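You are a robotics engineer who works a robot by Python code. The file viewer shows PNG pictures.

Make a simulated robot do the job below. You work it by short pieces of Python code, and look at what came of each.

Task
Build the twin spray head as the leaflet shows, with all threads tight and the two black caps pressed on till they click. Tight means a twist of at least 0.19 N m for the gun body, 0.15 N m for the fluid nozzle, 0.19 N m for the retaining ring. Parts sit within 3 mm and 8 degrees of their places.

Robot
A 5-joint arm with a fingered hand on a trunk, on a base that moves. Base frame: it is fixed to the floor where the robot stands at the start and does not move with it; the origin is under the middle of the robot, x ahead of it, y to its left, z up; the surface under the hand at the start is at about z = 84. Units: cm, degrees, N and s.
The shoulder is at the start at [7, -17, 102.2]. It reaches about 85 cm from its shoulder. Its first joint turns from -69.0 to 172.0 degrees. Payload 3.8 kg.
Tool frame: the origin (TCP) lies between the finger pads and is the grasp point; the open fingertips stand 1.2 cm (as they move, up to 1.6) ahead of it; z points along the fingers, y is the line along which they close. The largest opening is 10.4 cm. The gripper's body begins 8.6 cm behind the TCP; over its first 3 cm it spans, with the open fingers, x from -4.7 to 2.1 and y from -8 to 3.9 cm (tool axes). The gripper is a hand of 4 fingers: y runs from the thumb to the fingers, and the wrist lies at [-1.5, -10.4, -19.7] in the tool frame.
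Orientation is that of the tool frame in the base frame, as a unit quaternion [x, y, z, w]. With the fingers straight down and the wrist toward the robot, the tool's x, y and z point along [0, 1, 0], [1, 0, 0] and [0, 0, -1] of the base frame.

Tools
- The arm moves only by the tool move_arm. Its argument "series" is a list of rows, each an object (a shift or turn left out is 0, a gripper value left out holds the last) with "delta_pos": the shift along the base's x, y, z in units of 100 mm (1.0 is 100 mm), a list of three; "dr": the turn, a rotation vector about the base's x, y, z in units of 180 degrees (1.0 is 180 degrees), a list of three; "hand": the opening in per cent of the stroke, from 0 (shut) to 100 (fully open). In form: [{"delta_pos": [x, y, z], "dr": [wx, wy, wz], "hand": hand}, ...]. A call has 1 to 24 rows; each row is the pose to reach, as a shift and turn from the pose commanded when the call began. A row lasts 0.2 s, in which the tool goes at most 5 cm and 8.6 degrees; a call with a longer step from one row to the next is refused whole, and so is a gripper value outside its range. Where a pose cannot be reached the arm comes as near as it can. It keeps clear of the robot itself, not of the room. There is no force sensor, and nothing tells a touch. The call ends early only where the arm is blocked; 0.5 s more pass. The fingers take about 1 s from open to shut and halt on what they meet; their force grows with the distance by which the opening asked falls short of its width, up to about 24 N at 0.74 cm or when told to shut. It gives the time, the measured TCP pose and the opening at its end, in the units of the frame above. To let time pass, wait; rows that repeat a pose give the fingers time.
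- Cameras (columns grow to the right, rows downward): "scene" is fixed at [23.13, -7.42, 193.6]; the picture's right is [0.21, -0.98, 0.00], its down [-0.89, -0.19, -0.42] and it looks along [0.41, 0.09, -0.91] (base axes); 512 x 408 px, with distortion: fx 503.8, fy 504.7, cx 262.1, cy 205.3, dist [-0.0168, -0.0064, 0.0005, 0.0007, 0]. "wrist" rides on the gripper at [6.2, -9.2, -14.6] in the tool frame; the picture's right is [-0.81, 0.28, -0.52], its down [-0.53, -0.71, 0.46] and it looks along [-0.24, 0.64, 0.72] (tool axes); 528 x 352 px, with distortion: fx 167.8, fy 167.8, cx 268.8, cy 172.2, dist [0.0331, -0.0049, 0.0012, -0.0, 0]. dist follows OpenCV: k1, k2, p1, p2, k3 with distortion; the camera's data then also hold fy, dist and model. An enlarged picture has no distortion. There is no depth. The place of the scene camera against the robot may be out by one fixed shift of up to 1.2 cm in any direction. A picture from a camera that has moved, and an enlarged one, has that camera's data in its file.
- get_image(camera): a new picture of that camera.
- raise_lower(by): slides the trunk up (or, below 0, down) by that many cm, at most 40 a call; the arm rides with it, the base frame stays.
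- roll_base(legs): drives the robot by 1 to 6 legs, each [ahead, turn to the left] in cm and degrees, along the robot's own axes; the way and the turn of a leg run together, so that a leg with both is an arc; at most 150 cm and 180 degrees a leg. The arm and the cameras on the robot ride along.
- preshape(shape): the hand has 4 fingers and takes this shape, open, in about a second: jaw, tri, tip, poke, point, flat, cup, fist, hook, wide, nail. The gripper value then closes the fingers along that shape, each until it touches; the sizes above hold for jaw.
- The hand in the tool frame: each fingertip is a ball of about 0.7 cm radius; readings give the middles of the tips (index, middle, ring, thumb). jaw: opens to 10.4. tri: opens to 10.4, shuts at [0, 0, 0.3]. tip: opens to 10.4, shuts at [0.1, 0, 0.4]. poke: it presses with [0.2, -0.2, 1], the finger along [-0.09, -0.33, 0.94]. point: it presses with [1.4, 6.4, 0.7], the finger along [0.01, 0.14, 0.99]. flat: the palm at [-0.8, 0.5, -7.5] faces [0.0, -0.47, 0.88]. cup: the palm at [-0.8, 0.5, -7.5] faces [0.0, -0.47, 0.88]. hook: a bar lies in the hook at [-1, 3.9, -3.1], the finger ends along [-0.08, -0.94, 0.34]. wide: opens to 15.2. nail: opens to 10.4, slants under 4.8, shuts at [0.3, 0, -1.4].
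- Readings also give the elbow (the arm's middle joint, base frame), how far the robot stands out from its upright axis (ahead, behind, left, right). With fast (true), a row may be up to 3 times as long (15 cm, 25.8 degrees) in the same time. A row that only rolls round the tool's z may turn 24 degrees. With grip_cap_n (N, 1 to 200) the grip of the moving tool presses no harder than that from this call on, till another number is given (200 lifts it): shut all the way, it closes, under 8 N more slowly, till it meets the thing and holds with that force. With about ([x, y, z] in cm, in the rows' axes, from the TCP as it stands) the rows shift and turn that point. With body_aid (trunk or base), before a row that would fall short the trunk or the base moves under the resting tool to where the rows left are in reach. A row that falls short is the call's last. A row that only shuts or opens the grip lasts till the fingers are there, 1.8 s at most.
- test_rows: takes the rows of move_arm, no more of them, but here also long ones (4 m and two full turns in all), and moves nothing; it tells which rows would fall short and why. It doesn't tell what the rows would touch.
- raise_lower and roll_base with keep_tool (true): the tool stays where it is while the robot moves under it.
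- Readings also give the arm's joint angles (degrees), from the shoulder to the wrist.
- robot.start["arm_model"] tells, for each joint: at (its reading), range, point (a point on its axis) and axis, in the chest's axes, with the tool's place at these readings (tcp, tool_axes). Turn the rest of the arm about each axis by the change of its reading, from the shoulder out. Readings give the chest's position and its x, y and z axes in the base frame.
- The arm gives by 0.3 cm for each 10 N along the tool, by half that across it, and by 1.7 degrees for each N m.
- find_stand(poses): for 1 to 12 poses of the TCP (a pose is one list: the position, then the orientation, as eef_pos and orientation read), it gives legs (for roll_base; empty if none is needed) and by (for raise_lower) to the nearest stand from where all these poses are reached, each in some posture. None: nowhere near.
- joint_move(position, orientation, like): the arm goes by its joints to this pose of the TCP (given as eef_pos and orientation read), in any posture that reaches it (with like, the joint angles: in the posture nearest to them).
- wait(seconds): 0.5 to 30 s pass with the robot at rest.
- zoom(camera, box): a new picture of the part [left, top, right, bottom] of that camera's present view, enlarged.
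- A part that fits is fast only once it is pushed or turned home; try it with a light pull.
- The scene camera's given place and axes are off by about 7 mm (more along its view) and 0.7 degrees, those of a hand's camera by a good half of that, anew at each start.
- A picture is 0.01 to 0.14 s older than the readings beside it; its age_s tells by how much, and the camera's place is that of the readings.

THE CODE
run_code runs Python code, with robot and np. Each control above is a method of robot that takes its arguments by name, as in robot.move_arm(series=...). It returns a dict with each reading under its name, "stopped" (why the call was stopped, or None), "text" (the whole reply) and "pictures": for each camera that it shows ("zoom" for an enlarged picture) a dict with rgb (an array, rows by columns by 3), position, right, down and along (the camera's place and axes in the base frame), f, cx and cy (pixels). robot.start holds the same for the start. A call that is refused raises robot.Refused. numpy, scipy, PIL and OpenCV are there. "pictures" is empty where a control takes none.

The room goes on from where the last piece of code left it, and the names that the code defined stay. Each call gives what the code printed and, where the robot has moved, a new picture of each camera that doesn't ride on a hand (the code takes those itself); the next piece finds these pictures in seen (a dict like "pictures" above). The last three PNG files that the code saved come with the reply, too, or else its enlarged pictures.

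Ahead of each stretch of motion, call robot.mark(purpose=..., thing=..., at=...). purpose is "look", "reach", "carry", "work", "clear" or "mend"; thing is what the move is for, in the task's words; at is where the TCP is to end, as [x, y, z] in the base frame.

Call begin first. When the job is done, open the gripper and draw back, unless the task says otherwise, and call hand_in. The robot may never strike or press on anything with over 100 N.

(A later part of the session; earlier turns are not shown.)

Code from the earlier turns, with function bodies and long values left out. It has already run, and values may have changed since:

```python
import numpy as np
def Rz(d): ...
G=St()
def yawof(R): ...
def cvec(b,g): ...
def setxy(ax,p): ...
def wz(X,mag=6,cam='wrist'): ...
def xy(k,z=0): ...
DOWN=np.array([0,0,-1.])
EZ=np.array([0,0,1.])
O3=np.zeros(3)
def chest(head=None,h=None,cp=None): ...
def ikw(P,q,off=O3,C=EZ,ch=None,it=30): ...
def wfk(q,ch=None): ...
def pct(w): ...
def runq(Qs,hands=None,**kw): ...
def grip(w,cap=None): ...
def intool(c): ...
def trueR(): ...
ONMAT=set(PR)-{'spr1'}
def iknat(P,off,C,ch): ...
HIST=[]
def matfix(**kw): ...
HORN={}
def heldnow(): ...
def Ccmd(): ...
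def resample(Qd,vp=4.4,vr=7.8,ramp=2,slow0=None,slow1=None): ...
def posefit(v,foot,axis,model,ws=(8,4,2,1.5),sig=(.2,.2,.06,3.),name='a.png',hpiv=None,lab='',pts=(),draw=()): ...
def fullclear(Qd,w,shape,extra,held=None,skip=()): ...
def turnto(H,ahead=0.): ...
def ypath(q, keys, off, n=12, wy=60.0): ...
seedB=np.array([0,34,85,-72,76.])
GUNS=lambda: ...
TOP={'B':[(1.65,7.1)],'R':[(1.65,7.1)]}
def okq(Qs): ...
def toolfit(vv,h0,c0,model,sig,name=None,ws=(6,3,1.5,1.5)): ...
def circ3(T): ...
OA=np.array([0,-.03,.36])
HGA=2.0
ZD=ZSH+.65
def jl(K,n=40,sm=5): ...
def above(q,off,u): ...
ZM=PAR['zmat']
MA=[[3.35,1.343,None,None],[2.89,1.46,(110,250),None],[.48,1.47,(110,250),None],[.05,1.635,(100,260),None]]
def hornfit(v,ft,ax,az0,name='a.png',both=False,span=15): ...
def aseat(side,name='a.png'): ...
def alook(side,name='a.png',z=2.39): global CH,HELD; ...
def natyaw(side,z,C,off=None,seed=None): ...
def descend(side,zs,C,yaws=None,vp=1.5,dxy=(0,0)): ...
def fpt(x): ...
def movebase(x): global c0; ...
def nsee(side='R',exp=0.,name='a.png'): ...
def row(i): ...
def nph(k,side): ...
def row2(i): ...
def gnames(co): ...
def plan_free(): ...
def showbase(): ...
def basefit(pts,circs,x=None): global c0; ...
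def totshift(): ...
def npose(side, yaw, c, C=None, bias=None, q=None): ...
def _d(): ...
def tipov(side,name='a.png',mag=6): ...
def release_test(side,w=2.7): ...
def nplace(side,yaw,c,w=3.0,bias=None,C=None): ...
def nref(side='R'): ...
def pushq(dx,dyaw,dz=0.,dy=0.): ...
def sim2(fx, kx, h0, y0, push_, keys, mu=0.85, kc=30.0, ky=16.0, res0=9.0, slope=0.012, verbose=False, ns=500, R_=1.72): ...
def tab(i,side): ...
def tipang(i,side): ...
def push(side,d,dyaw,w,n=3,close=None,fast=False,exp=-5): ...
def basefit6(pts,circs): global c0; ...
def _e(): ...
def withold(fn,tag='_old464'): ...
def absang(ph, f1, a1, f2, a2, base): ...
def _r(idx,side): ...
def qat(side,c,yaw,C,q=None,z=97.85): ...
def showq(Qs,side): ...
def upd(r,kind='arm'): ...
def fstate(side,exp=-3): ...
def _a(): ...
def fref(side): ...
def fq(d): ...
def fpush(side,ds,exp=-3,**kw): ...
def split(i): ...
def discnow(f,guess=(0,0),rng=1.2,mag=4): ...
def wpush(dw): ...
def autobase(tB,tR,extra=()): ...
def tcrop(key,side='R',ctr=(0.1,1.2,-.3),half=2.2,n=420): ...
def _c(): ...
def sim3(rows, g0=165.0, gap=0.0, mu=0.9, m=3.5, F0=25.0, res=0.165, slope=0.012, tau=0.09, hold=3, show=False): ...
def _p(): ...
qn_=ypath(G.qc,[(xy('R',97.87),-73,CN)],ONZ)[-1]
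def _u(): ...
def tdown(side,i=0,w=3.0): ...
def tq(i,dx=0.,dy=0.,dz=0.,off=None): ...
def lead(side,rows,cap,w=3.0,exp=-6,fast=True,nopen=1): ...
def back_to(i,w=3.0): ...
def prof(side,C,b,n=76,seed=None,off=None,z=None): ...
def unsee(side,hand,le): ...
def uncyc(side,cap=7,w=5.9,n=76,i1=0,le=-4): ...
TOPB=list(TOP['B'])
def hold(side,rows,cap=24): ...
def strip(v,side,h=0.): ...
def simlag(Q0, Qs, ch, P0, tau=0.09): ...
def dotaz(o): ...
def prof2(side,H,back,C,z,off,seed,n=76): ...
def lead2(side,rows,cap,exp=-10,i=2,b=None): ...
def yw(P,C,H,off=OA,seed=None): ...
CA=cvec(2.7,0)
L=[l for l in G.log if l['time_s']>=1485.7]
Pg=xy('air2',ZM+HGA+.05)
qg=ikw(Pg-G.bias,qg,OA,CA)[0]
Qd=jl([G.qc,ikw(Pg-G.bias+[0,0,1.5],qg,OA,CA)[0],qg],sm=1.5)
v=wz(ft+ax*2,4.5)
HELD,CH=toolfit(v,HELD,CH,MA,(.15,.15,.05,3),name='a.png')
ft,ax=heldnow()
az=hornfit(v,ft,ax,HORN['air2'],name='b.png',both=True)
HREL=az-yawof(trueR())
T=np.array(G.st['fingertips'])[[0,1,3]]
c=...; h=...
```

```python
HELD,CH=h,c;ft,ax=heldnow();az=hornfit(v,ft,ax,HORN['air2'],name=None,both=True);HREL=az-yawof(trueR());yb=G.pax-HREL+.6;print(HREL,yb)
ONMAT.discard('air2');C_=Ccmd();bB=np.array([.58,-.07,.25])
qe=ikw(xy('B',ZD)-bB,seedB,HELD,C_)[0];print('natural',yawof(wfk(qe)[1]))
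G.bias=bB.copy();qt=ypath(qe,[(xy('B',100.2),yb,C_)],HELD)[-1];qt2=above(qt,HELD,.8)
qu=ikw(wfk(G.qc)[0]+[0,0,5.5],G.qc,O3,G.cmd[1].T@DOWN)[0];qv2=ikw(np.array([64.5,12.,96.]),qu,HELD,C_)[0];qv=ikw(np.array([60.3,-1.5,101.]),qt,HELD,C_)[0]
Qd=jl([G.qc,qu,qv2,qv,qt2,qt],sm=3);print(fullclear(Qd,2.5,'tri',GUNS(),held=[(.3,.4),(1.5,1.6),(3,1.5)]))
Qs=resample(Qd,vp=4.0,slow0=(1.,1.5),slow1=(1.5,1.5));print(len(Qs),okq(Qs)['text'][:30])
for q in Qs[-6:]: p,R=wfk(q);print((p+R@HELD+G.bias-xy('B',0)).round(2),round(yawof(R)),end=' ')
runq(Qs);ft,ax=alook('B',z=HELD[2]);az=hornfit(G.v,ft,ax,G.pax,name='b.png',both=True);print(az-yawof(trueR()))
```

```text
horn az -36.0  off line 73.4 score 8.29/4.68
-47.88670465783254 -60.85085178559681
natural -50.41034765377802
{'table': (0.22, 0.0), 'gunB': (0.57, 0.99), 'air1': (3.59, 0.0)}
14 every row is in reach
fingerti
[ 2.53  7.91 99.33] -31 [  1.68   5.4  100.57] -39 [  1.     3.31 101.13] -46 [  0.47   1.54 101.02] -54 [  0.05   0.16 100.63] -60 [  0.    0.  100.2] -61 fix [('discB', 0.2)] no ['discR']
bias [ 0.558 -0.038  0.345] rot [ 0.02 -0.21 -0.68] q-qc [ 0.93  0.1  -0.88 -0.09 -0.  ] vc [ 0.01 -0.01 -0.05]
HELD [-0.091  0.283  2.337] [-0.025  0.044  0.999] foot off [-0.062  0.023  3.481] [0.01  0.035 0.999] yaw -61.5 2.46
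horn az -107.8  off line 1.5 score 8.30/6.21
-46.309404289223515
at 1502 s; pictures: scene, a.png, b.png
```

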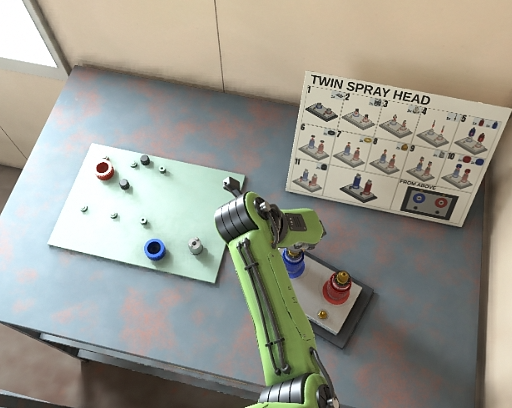

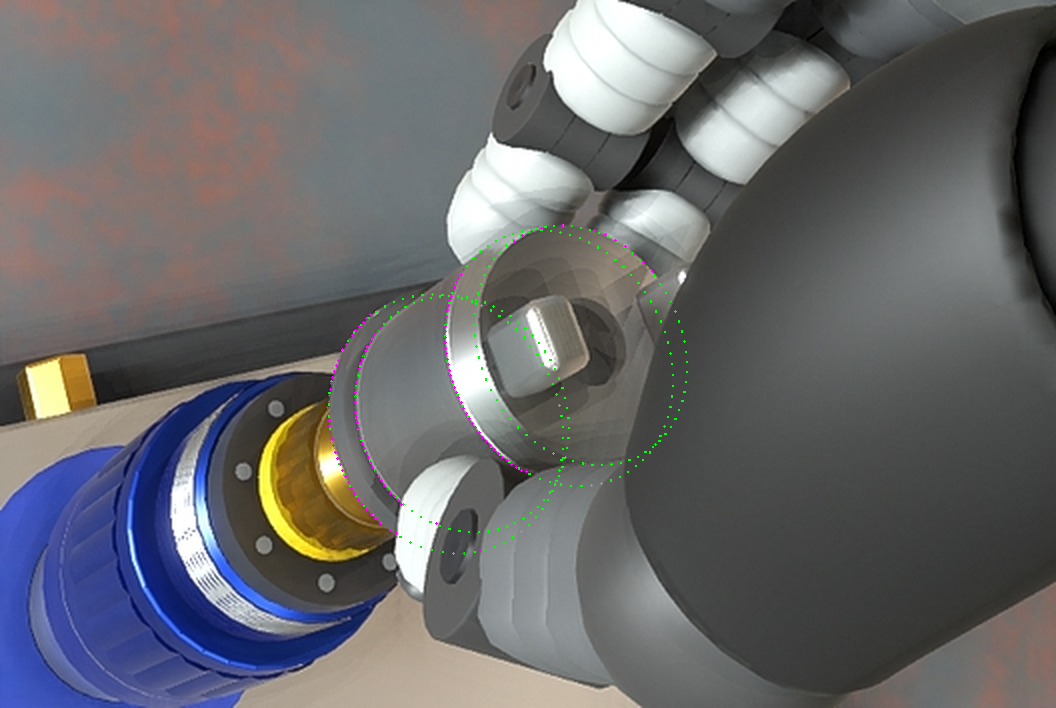

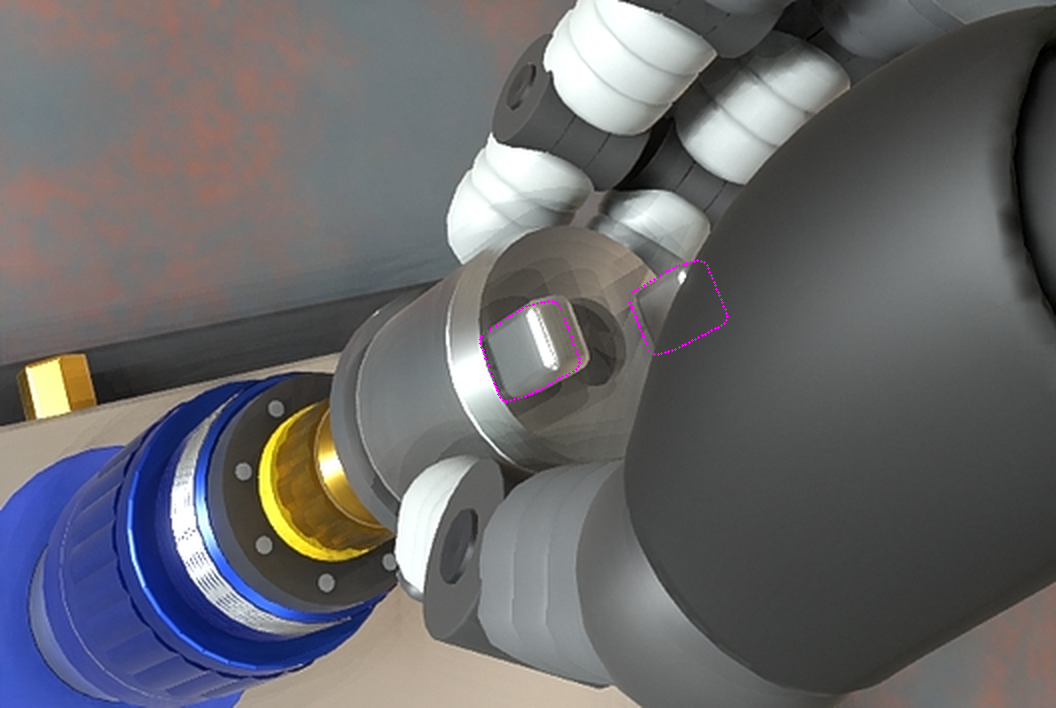

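```python
CH=(CH+c)/np.linalg.norm(CH+c);C_=Ccmd();yb=-59.8
descend('B',[98.9,97.7],C_,yaws=[yb,yb],vp=1.2);ft,ax=alook('B',z=HELD[2]);az=hornfit(G.v,ft,ax,G.pax,name='b.png',both=True)
```

```text
yaws [-59.8 -59.8] end tilt 0.13
fix [('discB', 0.2)] no ['discR']
bias [ 0.598 -0.092  0.276] rot [ 0.08 -0.12 -0.79] q-qc [ 1.09  0.02 -1.09 -0.1  -0.03] vc [ 0.   -0.07  0.  ]
HELD [-0.092  0.282  2.326] [-0.025  0.044  0.999] foot off [ 0.041 -0.054  0.812] [0.007 0.011 1.   ] yaw -60.6 2.46
horn az -107.3  off line 2.0 score 8.33/6.14
at 1503 s; pictures: scene, a.png, b.png
```

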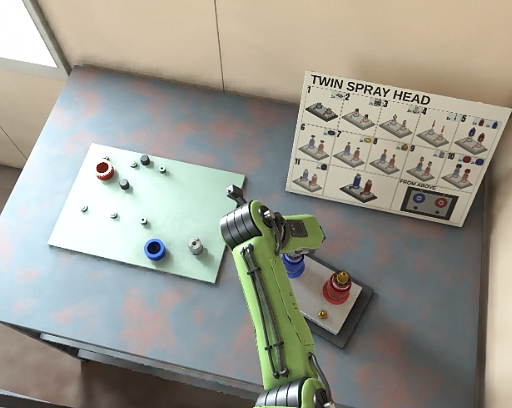

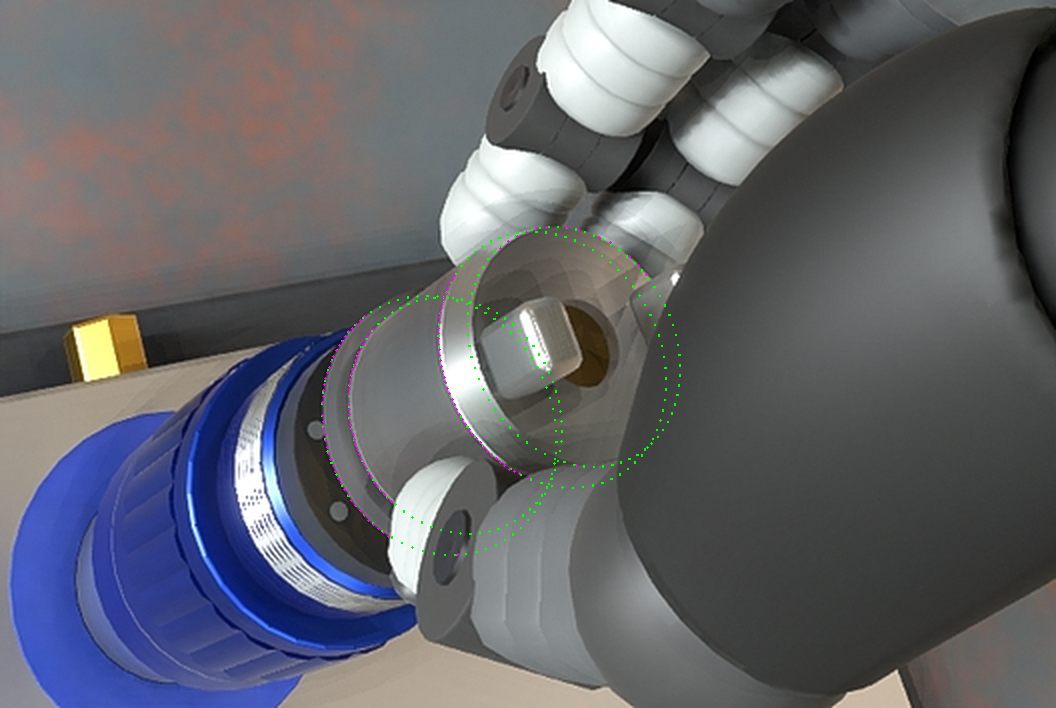

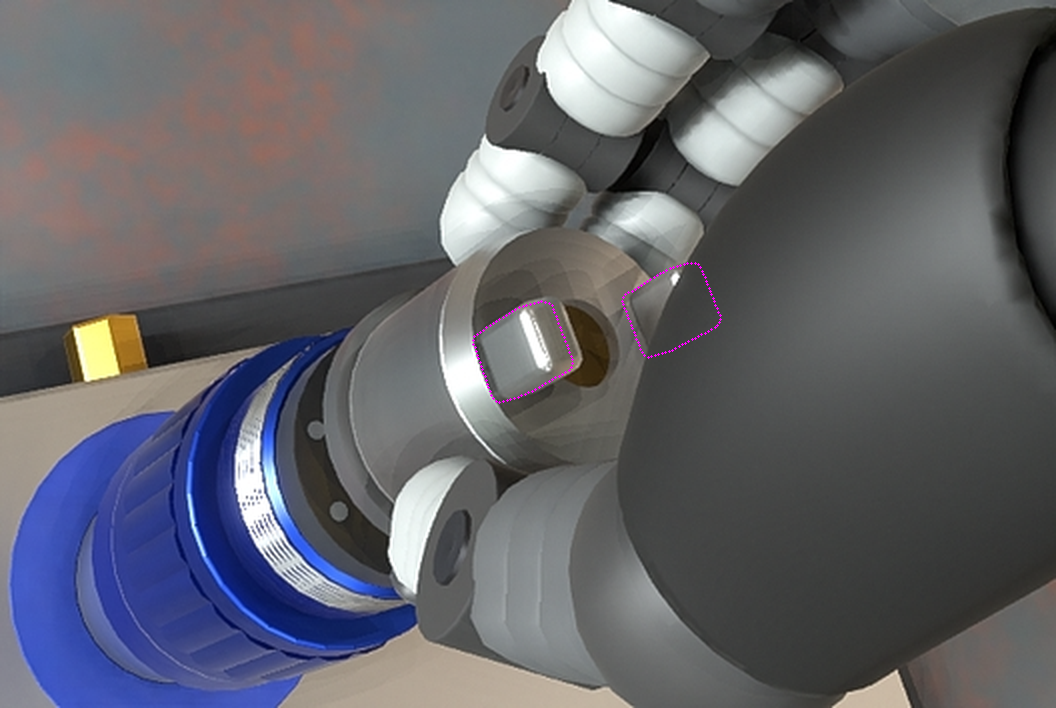

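```python
descend('B',[ZD-.13],C_,yaws=[-60.2],vp=.6);ft,ax=alook('B',z=HELD[2],name=None)
assert ft[2]-ZD<.08
robot.mark(purpose='clear',thing='air cap',at=[float(x) for x in xy('B',103.5)])
grip(pct(4.4));ft,ax=aseat('B');TOP['B']=list(TOPB)
```

```text
yaws [-60.2] end tilt 0.74
fix [('discB', 0.3)] no ['discR']
bias [0.608 0.002 0.327] rot [ 0.09 -0.02 -0.89] q-qc [ 1.1   0.01 -0.92 -0.27  0.11] vc [ 0.1  -0.2  -0.01]
HELD [-0.08   0.303  2.315] [-0.023  0.049  0.999] foot off [ 0.032  0.077 -0.068] [0.008 0.004 1.   ] yaw -61.1 2.46
opening 4.43 [[0.97, 2.9, 0.38], [-0.91, 2.88, 0.4], [-2.55, -0.7, -5.6], [-0.03, -3.0, 0.39]]
fix [('discB', 0.2)] no ['discR']
bias [ 0.6   -0.006  0.339] rot [ 0.07 -0.02 -0.88] q-qc [ 1.1   0.01 -0.92 -0.27  0.11] vc [ 0.1  -0.19  0.  ]
 moved [ 0.012  0.021 -0.141] piv [ 0.021  0.038 -0.141] axis [0.005 0.01  1.   ] tilt 0.7 inliers [5, 51, 54, 44] []
foot [ 0.012  0.021 -0.141]
horn az -105.3  off line 4.0 score 8.20/5.95
at 1506 s; pictures: scene, a.png, b.png
```

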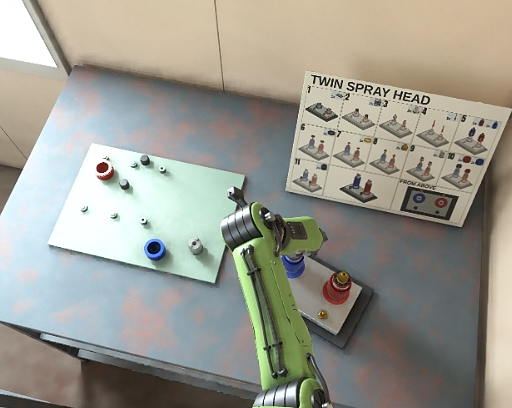

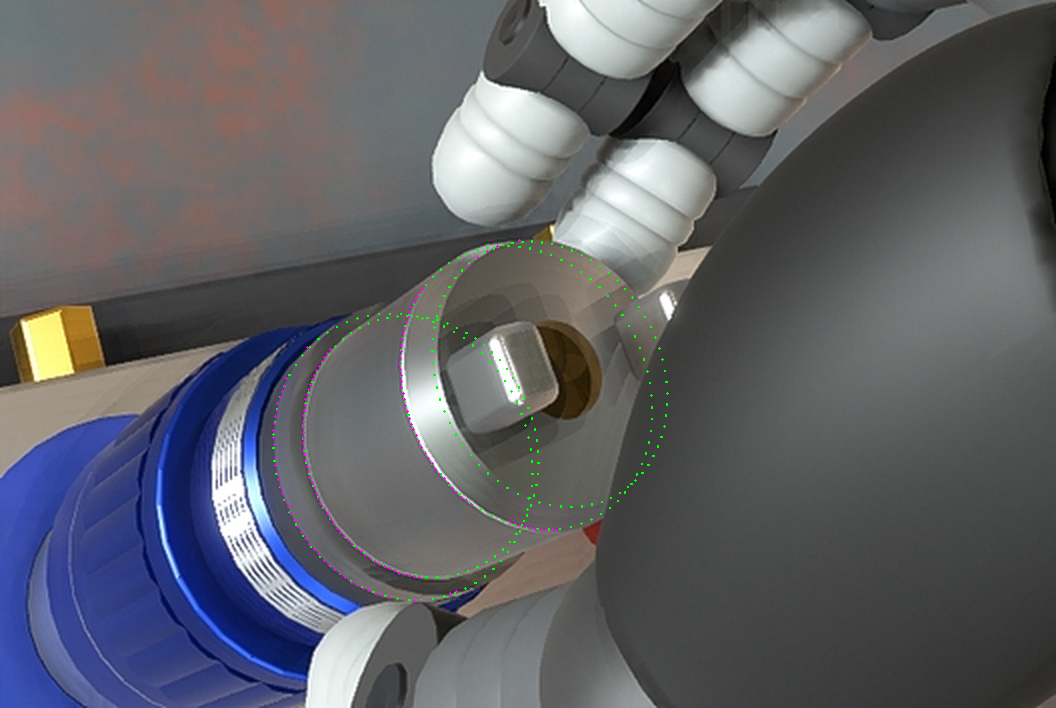

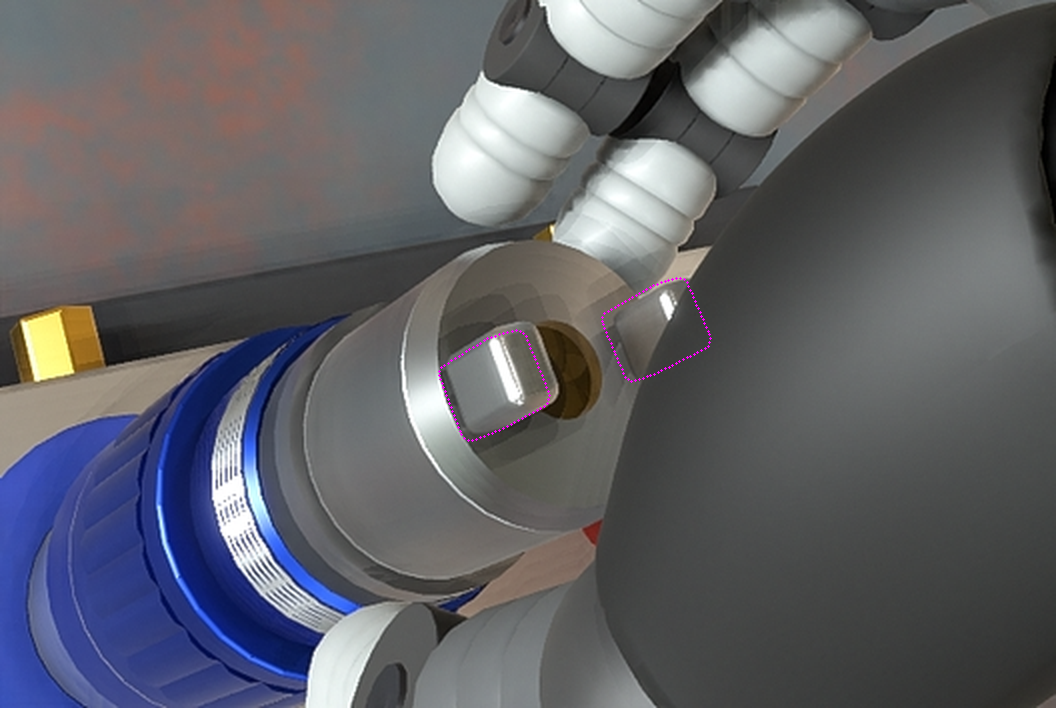

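```python
CA=cvec(2.2,0);bm=np.array([.7,.03,.28]);Pg=xy('air1',ZM+HGA+.05);qg=iknat(Pg-bm,OA,CA,chest());print(qg)
qu=above(G.qc,OA,4.2);qv=ikw(np.array([59.3,-1.,103.4]),qu,O3,EZ)[0];qv2=ikw(np.array([59.3,11.,97.5]),qg,O3,EZ)[0]
qa=ikw(Pg-bm+[0,0,5.4],qg,OA,CA)[0];qb=ikw(Pg-bm+[0,0,2.6],qg,OA,CA)[0]
Qd=jl([G.qc,qu,qv,qv2,qa,qb],sm=3);print(fullclear(Qd,4.4,'tri',GUNS()))
Qs=resample(Qd,vp=4.0,slow0=(2.5,1.8),slow1=(2.,1.7));print(len(Qs),okq(Qs)['text'][:30])
for q in Qs[:6]: print((wfk(q)[0]+G.bias-xy('B',0)).round(1),end=' ')
robot.mark(purpose='reach',thing='air cap',at=[float(x) for x in Pg+[0,0,.36]])
runq(Qs);matfix()
f0=xy('air1',ZM+.02);v=wz(f0+[0,0,2],4.5);ft,ax=posefit(v,f0,EZ,MA,name='a.png',sig=(.25,.25,.03,.5));az=hornfit(v,ft,ax,HORN['air1']-180,name='b.png',both=True);print(ft,intool(ft+[0,0,HGA+2.6]),G.bias)
```

```text
[ 10.378  11.605  66.242 -43.736  20.302]
{'gunB': (0.26, 0.0), 'air1': (0.32, 0.99)}
15 every row is in reach
fingerti
[ 0.   0.2 99.9] [  0.    0.3 101.6] [  0.1   1.  103.3] [  0.2   2.5 103.4] [  0.3   4.  103.6] [  0.3   5.8 103. ] fix [('ringRI', 0.2), ('cap1C', 0.6)] no []
bias [ 0.613 -0.005  0.159] rot [-0.02  0.32 -0.87] q-qc [ 1.02  0.25 -1.05 -0.45  0.54] vc [ 0.02 -0.02  0.07]
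 moved [ 0.055  0.025 -0.02 ] piv [ 0.053  0.022 -0.02 ] axis [-0.002 -0.001  1.   ] tilt 0.1 inliers [54, 48, 58, 46] []
horn az -28.3  off line 81.0 score 11.25/6.47
[60.123 16.366 84.702] [0.039 0.118 0.282] [ 0.613 -0.005  0.159]
at 1509 s; pictures: scene, a.png, b.png
```

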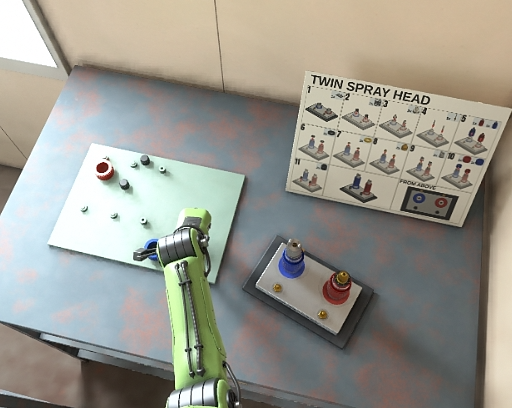

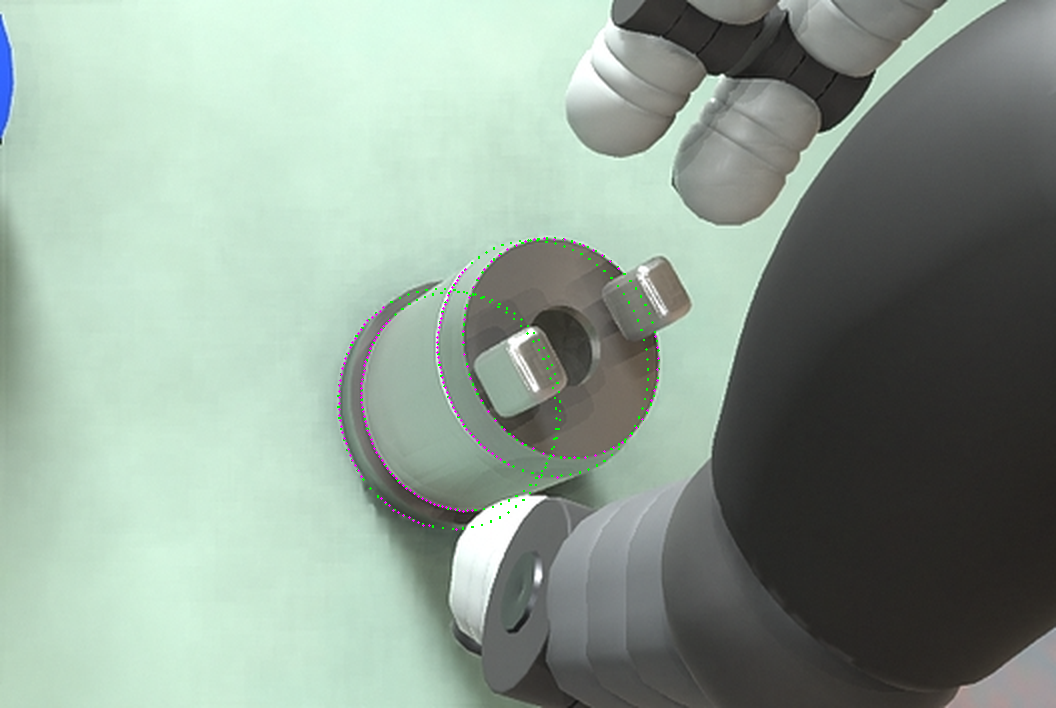

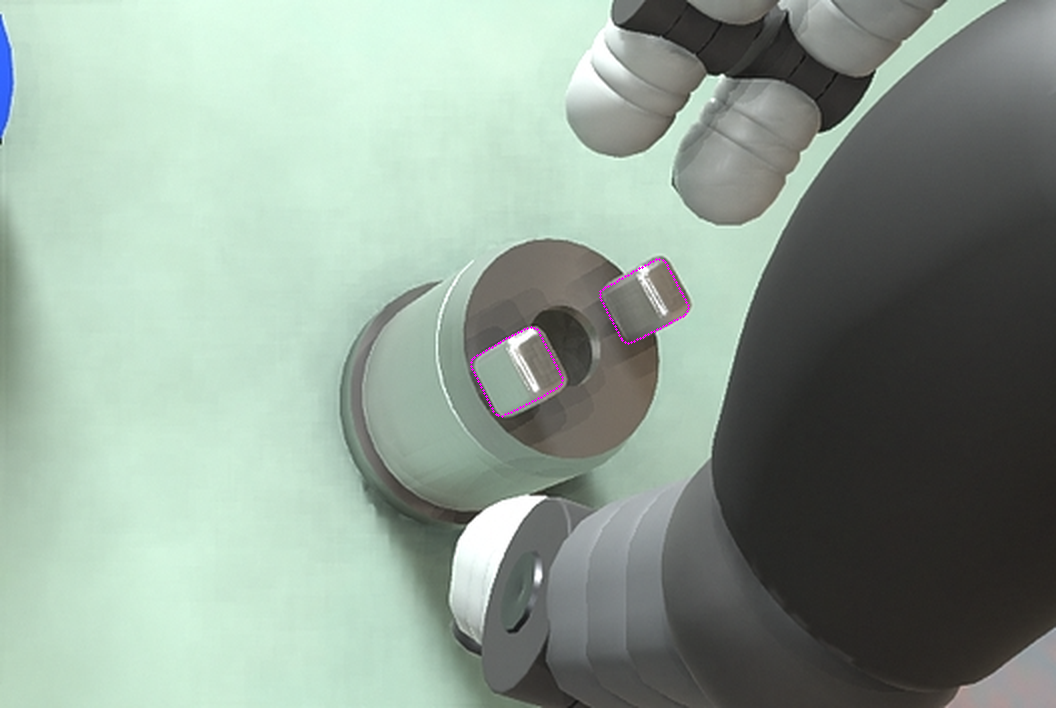

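```python
setxy('air1',ft);HORN['air1']=az;Pg=xy('air1',ZM+HGA+.05)
qg=ikw(Pg-G.bias,qg,OA,CA)[0];Qd=jl([G.qc,ikw(Pg-G.bias+[0,0,1.5],qg,OA,CA)[0],qg],sm=1.5);runq(resample(Qd,vp=1.5,ramp=1));matfix();print(intool(Pg))
assert np.linalg.norm(intool(Pg)[:2]-OA[:2])<.22
grip(0,7)
robot.mark(purpose='carry',thing='air cap',at=[float(x) for x in xy('R',ZD+2.4)])
matfix();T=np.array(G.st['fingertips'])[[0,1,3]];cc=circ3(T)[0];HELD=np.r_[cc+[0,.1],intool(xy('air1',ZM))[2]];CH=trueR().T@DOWN;ft,ax=heldnow();v=wz(ft+ax*2,4.5);HELD,CH=toolfit(v,HELD,CH,MA,(.15,.15,.05,3),name='a.png');ft,ax=heldnow();az=hornfit(v,ft,ax,HORN['air1'],name='b.png',both=True);HREL=az-yawof(trueR());print(HELD,CH,ft,ax,HREL)
```

```text
fix [('cap1C', 0.5)] no []
bias [0.645 0.084 0.206] rot [ 0.08  0.16 -0.89] q-qc [ 0.8   0.19 -0.8  -0.28  0.6 ] vc [ 0.1  -0.06 -0.02]
[-0.085 -0.072  0.409]
opening 2.64 [[0.84, 1.81, 0.49], [-0.97, 1.88, 0.32], [-2.44, -0.71, -5.99], [0.09, -1.87, 0.18]]
fix [('cap1C', 0.5)] no []
bias [0.64  0.02  0.198] rot [ 0.07  0.12 -0.91] q-qc [ 0.8   0.29 -0.8  -0.18  0.6 ] vc [ 0.1  -0.07 -0.05]
horn az -29.3  off line 80.0 score 8.36/5.04
[-0.007  0.181  2.445] [-0.005  0.017  1.   ] [60.274 16.409 84.699] [0.022 0.007 1.   ] -38.16924937326967
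at 1512 s; pictures: scene, a.png, b.png
```

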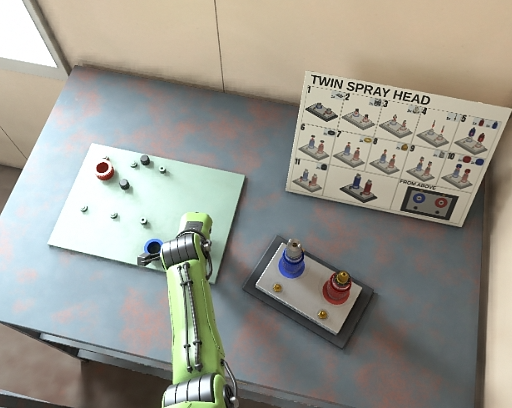

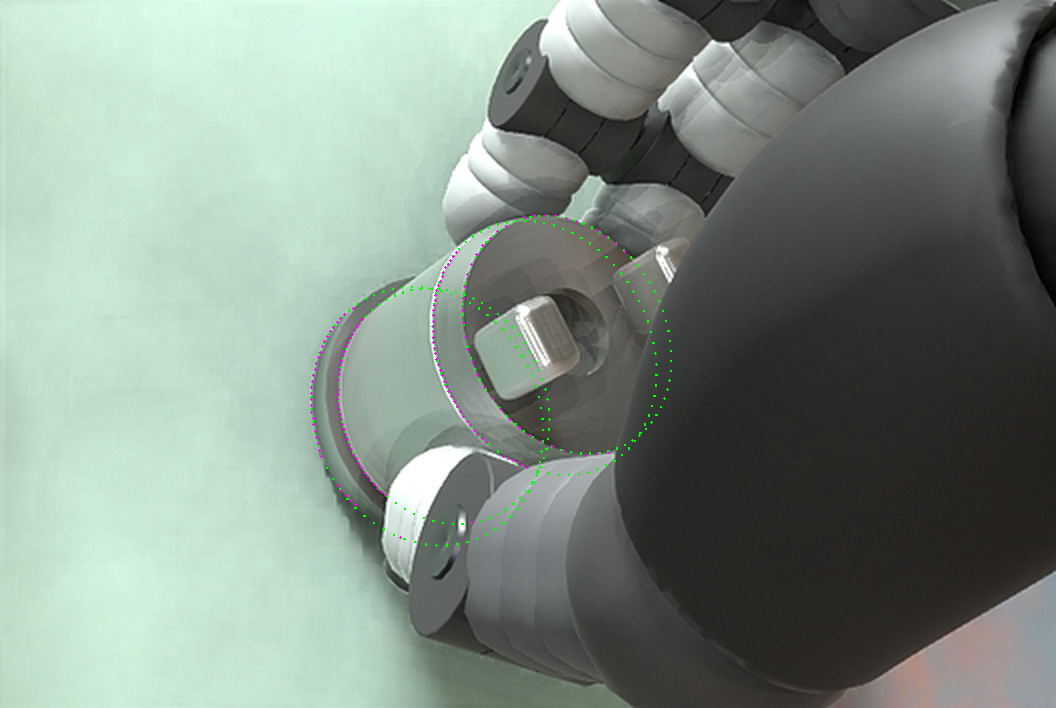

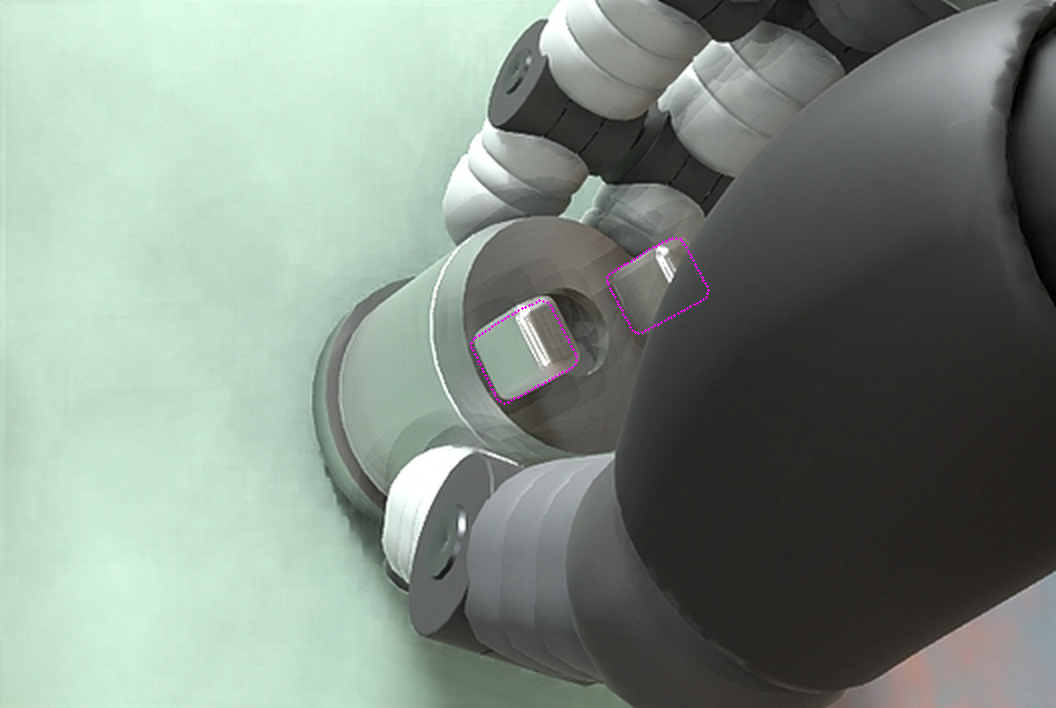

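```python
ONMAT.discard('air1');C_=Ccmd();bR=np.array([.6,-.1,.27]);yb=G.pax-HREL+.8+1.
for H in (19.5,20,20.5,21): print(H,round(yawof(wfk(ikw(xy('R',ZD)-bR,qn_,HELD,C_,chest(H))[0],chest(H))[1]),1),end='; ')
HR=20.3;sv=(G.head,G.cR.copy(),G.bias.copy());G.head=HR;G.cR=Rz(HR);G.bias=bR.copy()
try:
    qe=ikw(xy('R',ZD)-bR,qn_,HELD,C_)[0];qt=ypath(qe,[(xy('R',102.6),yb-4,C_)],HELD)[-1]
finally: G.head,G.cR,G.bias=sv
print(yb,qt.round(),wfk(qt)[0])
qu=ikw(wfk(G.qc)[0]+[0,0,5.],G.qc,O3,G.cmd[1].T@DOWN)[0];qv2=ikw(np.array([59.,10.,97.]),qu,HELD,C_)[0];qv=ikw(np.array([59.3,-.5,102.4]),qt,HELD,C_)[0]
Qd=jl([G.qc,qu,qv2,qv,qt],sm=3);print(fullclear(Qd,2.5,'tri',GUNS(),held=[(.3,.4),(1.5,1.6),(3,1.5)]))
Qs=resample(Qd,vp=4.0,slow0=(1.,1.5));print(len(Qs),okq(Qs)['text'][:30])
for q in Qs[-8:]: p,R=wfk(q);print((p+R@HELD+G.bias-xy('B',0)).round(2),round(yawof(R)),end=' ')
```

```text
19.5 -63.5; 20 -66.0; 20.5 -68.9; 21 -72.2; -69.36830707015967 [   4.   38.   96. -102.   90.] [ 59.332  -7.211 104.77 ]
{'table': (0.25, 0.0), 'gunB': (0.96, 0.91)}
15 every row is in reach
fingerti
[  0.23   9.25 100.18] -28 [  0.29   7.11 101.42] -35 [  0.34   5.   102.47] -42 [  0.42   2.8  102.41] -50 [  0.46   0.59 102.4 ] -57 [  0.45  -0.77 102.46] -62 [  0.44  -1.46 102.51] -64 [  0.43  -1.67 102.53] -65
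at 1512 s; pictures: scene
```

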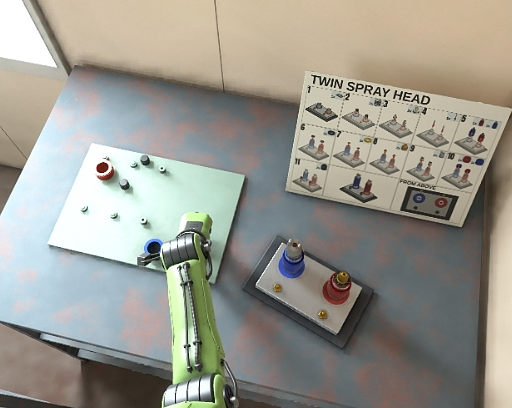

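```python
runq(Qs);turnto(20.4);G.freeze=True;ft,ax=alook('R',z=HELD[2]);az=hornfit(G.v,ft,ax,G.pax,name='b.png',both=True);print(az-yawof(trueR()),natyaw('R',ZD,Ccmd(),seed=qn_))
```

```text
base [ -0.18   16.02  148.272] 20.35 t 1517.2 q-qc [ 1.31  0.04 -1.28 -0.17 -0.15]
fix [('discB', 0.2), ('discR', 0.2)] no []
bias [ 0.592 -0.253  0.301] rot [ 0.08 -0.03 -0.9 ] q-qc [ 1.31  0.04 -1.28 -0.17 -0.15] vc [ 0.08 -0.14  0.03]
HELD [0.006 0.193 2.44 ] [-0.013  0.048  0.999] foot off [ 0.017 -0.027  5.806] [0.    0.073 0.997] yaw -74.3 2.45
horn az -111.9  off line -2.6 score 8.15/6.24
-37.62405182359865 -83.08386576340398
at 1517 s; pictures: scene, a.png, b.png
```

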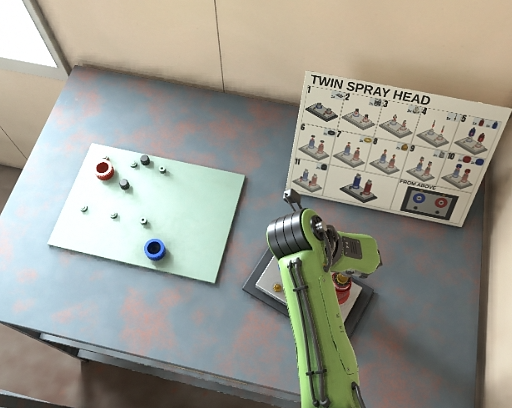

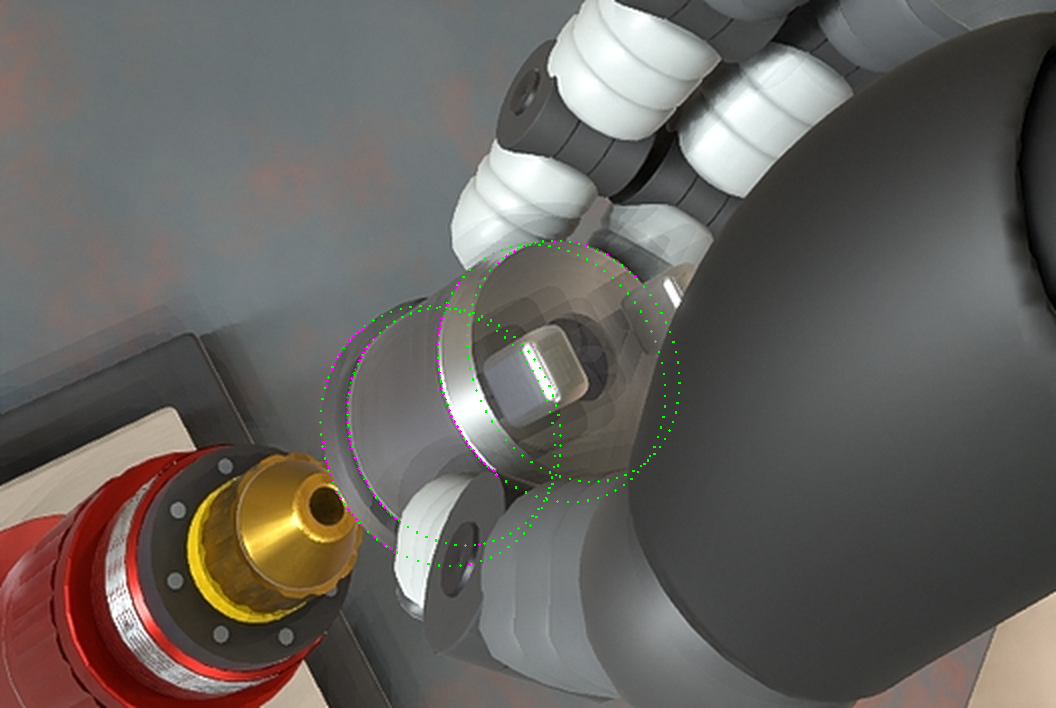

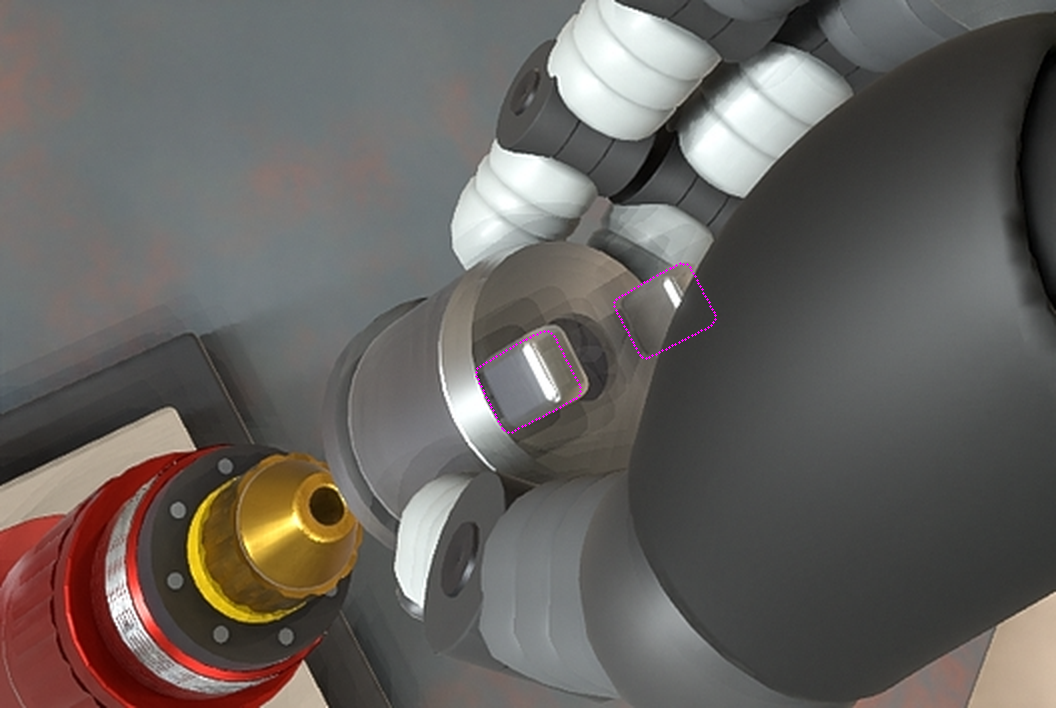

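```python
CH=np.array([-.007,.035,1.]);CH/=np.linalg.norm(CH);C_=Ccmd();yb=-70.
descend('R',[100.,98.9,97.7],C_,yaws=[yb-1,yb,yb],vp=1.4);ft,ax=alook('R',z=HELD[2]);az=hornfit(G.v,ft,ax,G.pax,name='b.png',both=True)
```

```text
yaws [-71. -70. -70.] end tilt 1.17
fix [('discB', 0.4), ('discR', 0.1)] no []
bias [ 0.673 -0.132  0.396] rot [ 0.04  0.1  -0.9 ] q-qc [ 1.42 -0.02 -1.12 -0.5  -0.2 ] vc [-0.03 -0.01  0.14]
HELD [0.005 0.177 2.428] [-0.013  0.05   0.999] foot off [0.067 0.137 0.976] [0.001 0.037 0.999] yaw -70.9 2.45
horn az -108.3  off line 1.0 score 7.91/6.13
at 1519 s; pictures: scene, a.png, b.png
```

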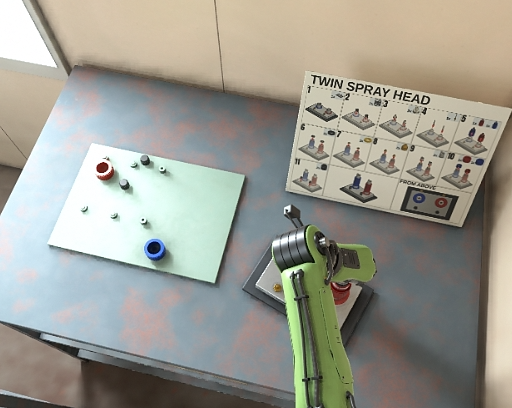

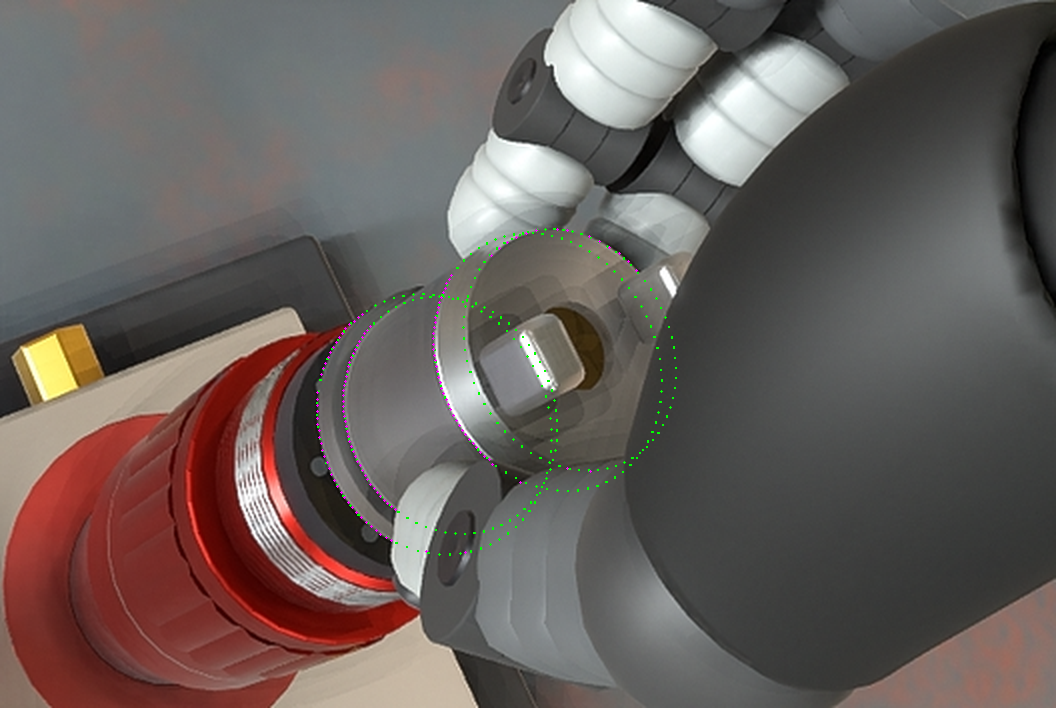

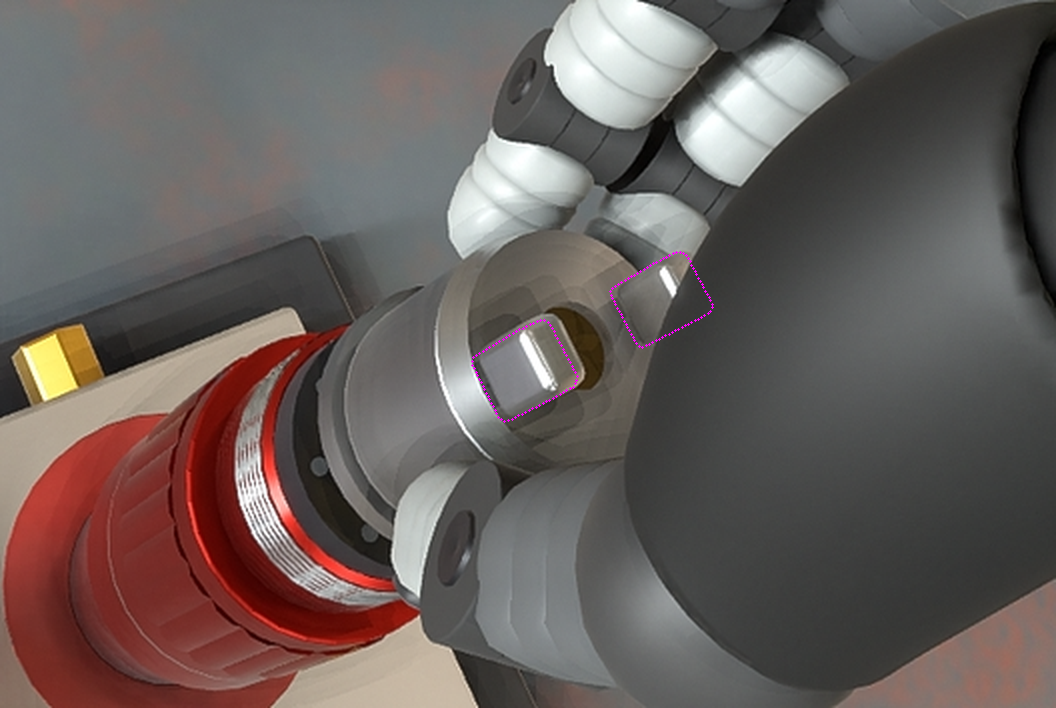

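```python
descend('R',[97.45,ZD-.13],C_,yaws=[-70.5,-70.8],vp=.5);ft,ax=alook('R',z=HELD[2],name=None)
assert ft[2]-ZD<.08
robot.mark(purpose='clear',thing='air cap',at=[float(x) for x in xy('R',103.5)])
grip(pct(4.4));ft,ax=aseat('R');TOP['R']=list(TOPB)
```

```text
yaws [-70.5 -70.8] end tilt 0.57
fix [('discR', 0.2)] no ['discB']
bias [ 0.675 -0.208  0.377] rot [-0.18  0.13 -0.77] q-qc [ 1.42  0.05 -1.23 -0.38 -0.31] vc [ 0.09  0.05 -0.02]
HELD [0.021 0.176 2.413] [-0.012  0.042  0.999] foot off [ 0.013 -0.077 -0.133] [0.003 0.023 1.   ] yaw -71.6 2.45
opening 4.31 [[0.89, 2.88, 0.4], [-0.86, 2.87, 0.33], [-2.46, -0.73, -5.56], [0.0, -3.03, 0.33]]
fix [('discR', 0.2)] no ['discB']
bias [ 0.624 -0.27   0.278] rot [-0.06  0.25 -0.92] q-qc [ 1.32  0.05 -1.33 -0.38 -0.21] vc [ 0.05 -0.11  0.05]
 moved [ 0.009 -0.042  0.049] piv [ 0.018 -0.005  0.048] axis [0.006 0.021 1.   ] tilt 1.3 inliers [16, 53, 60, 49] []
foot [ 0.009 -0.042  0.049]
horn az -109.3  off line -0.0 score 7.62/5.51
at 1522 s; pictures: scene, a.png, b.png
```

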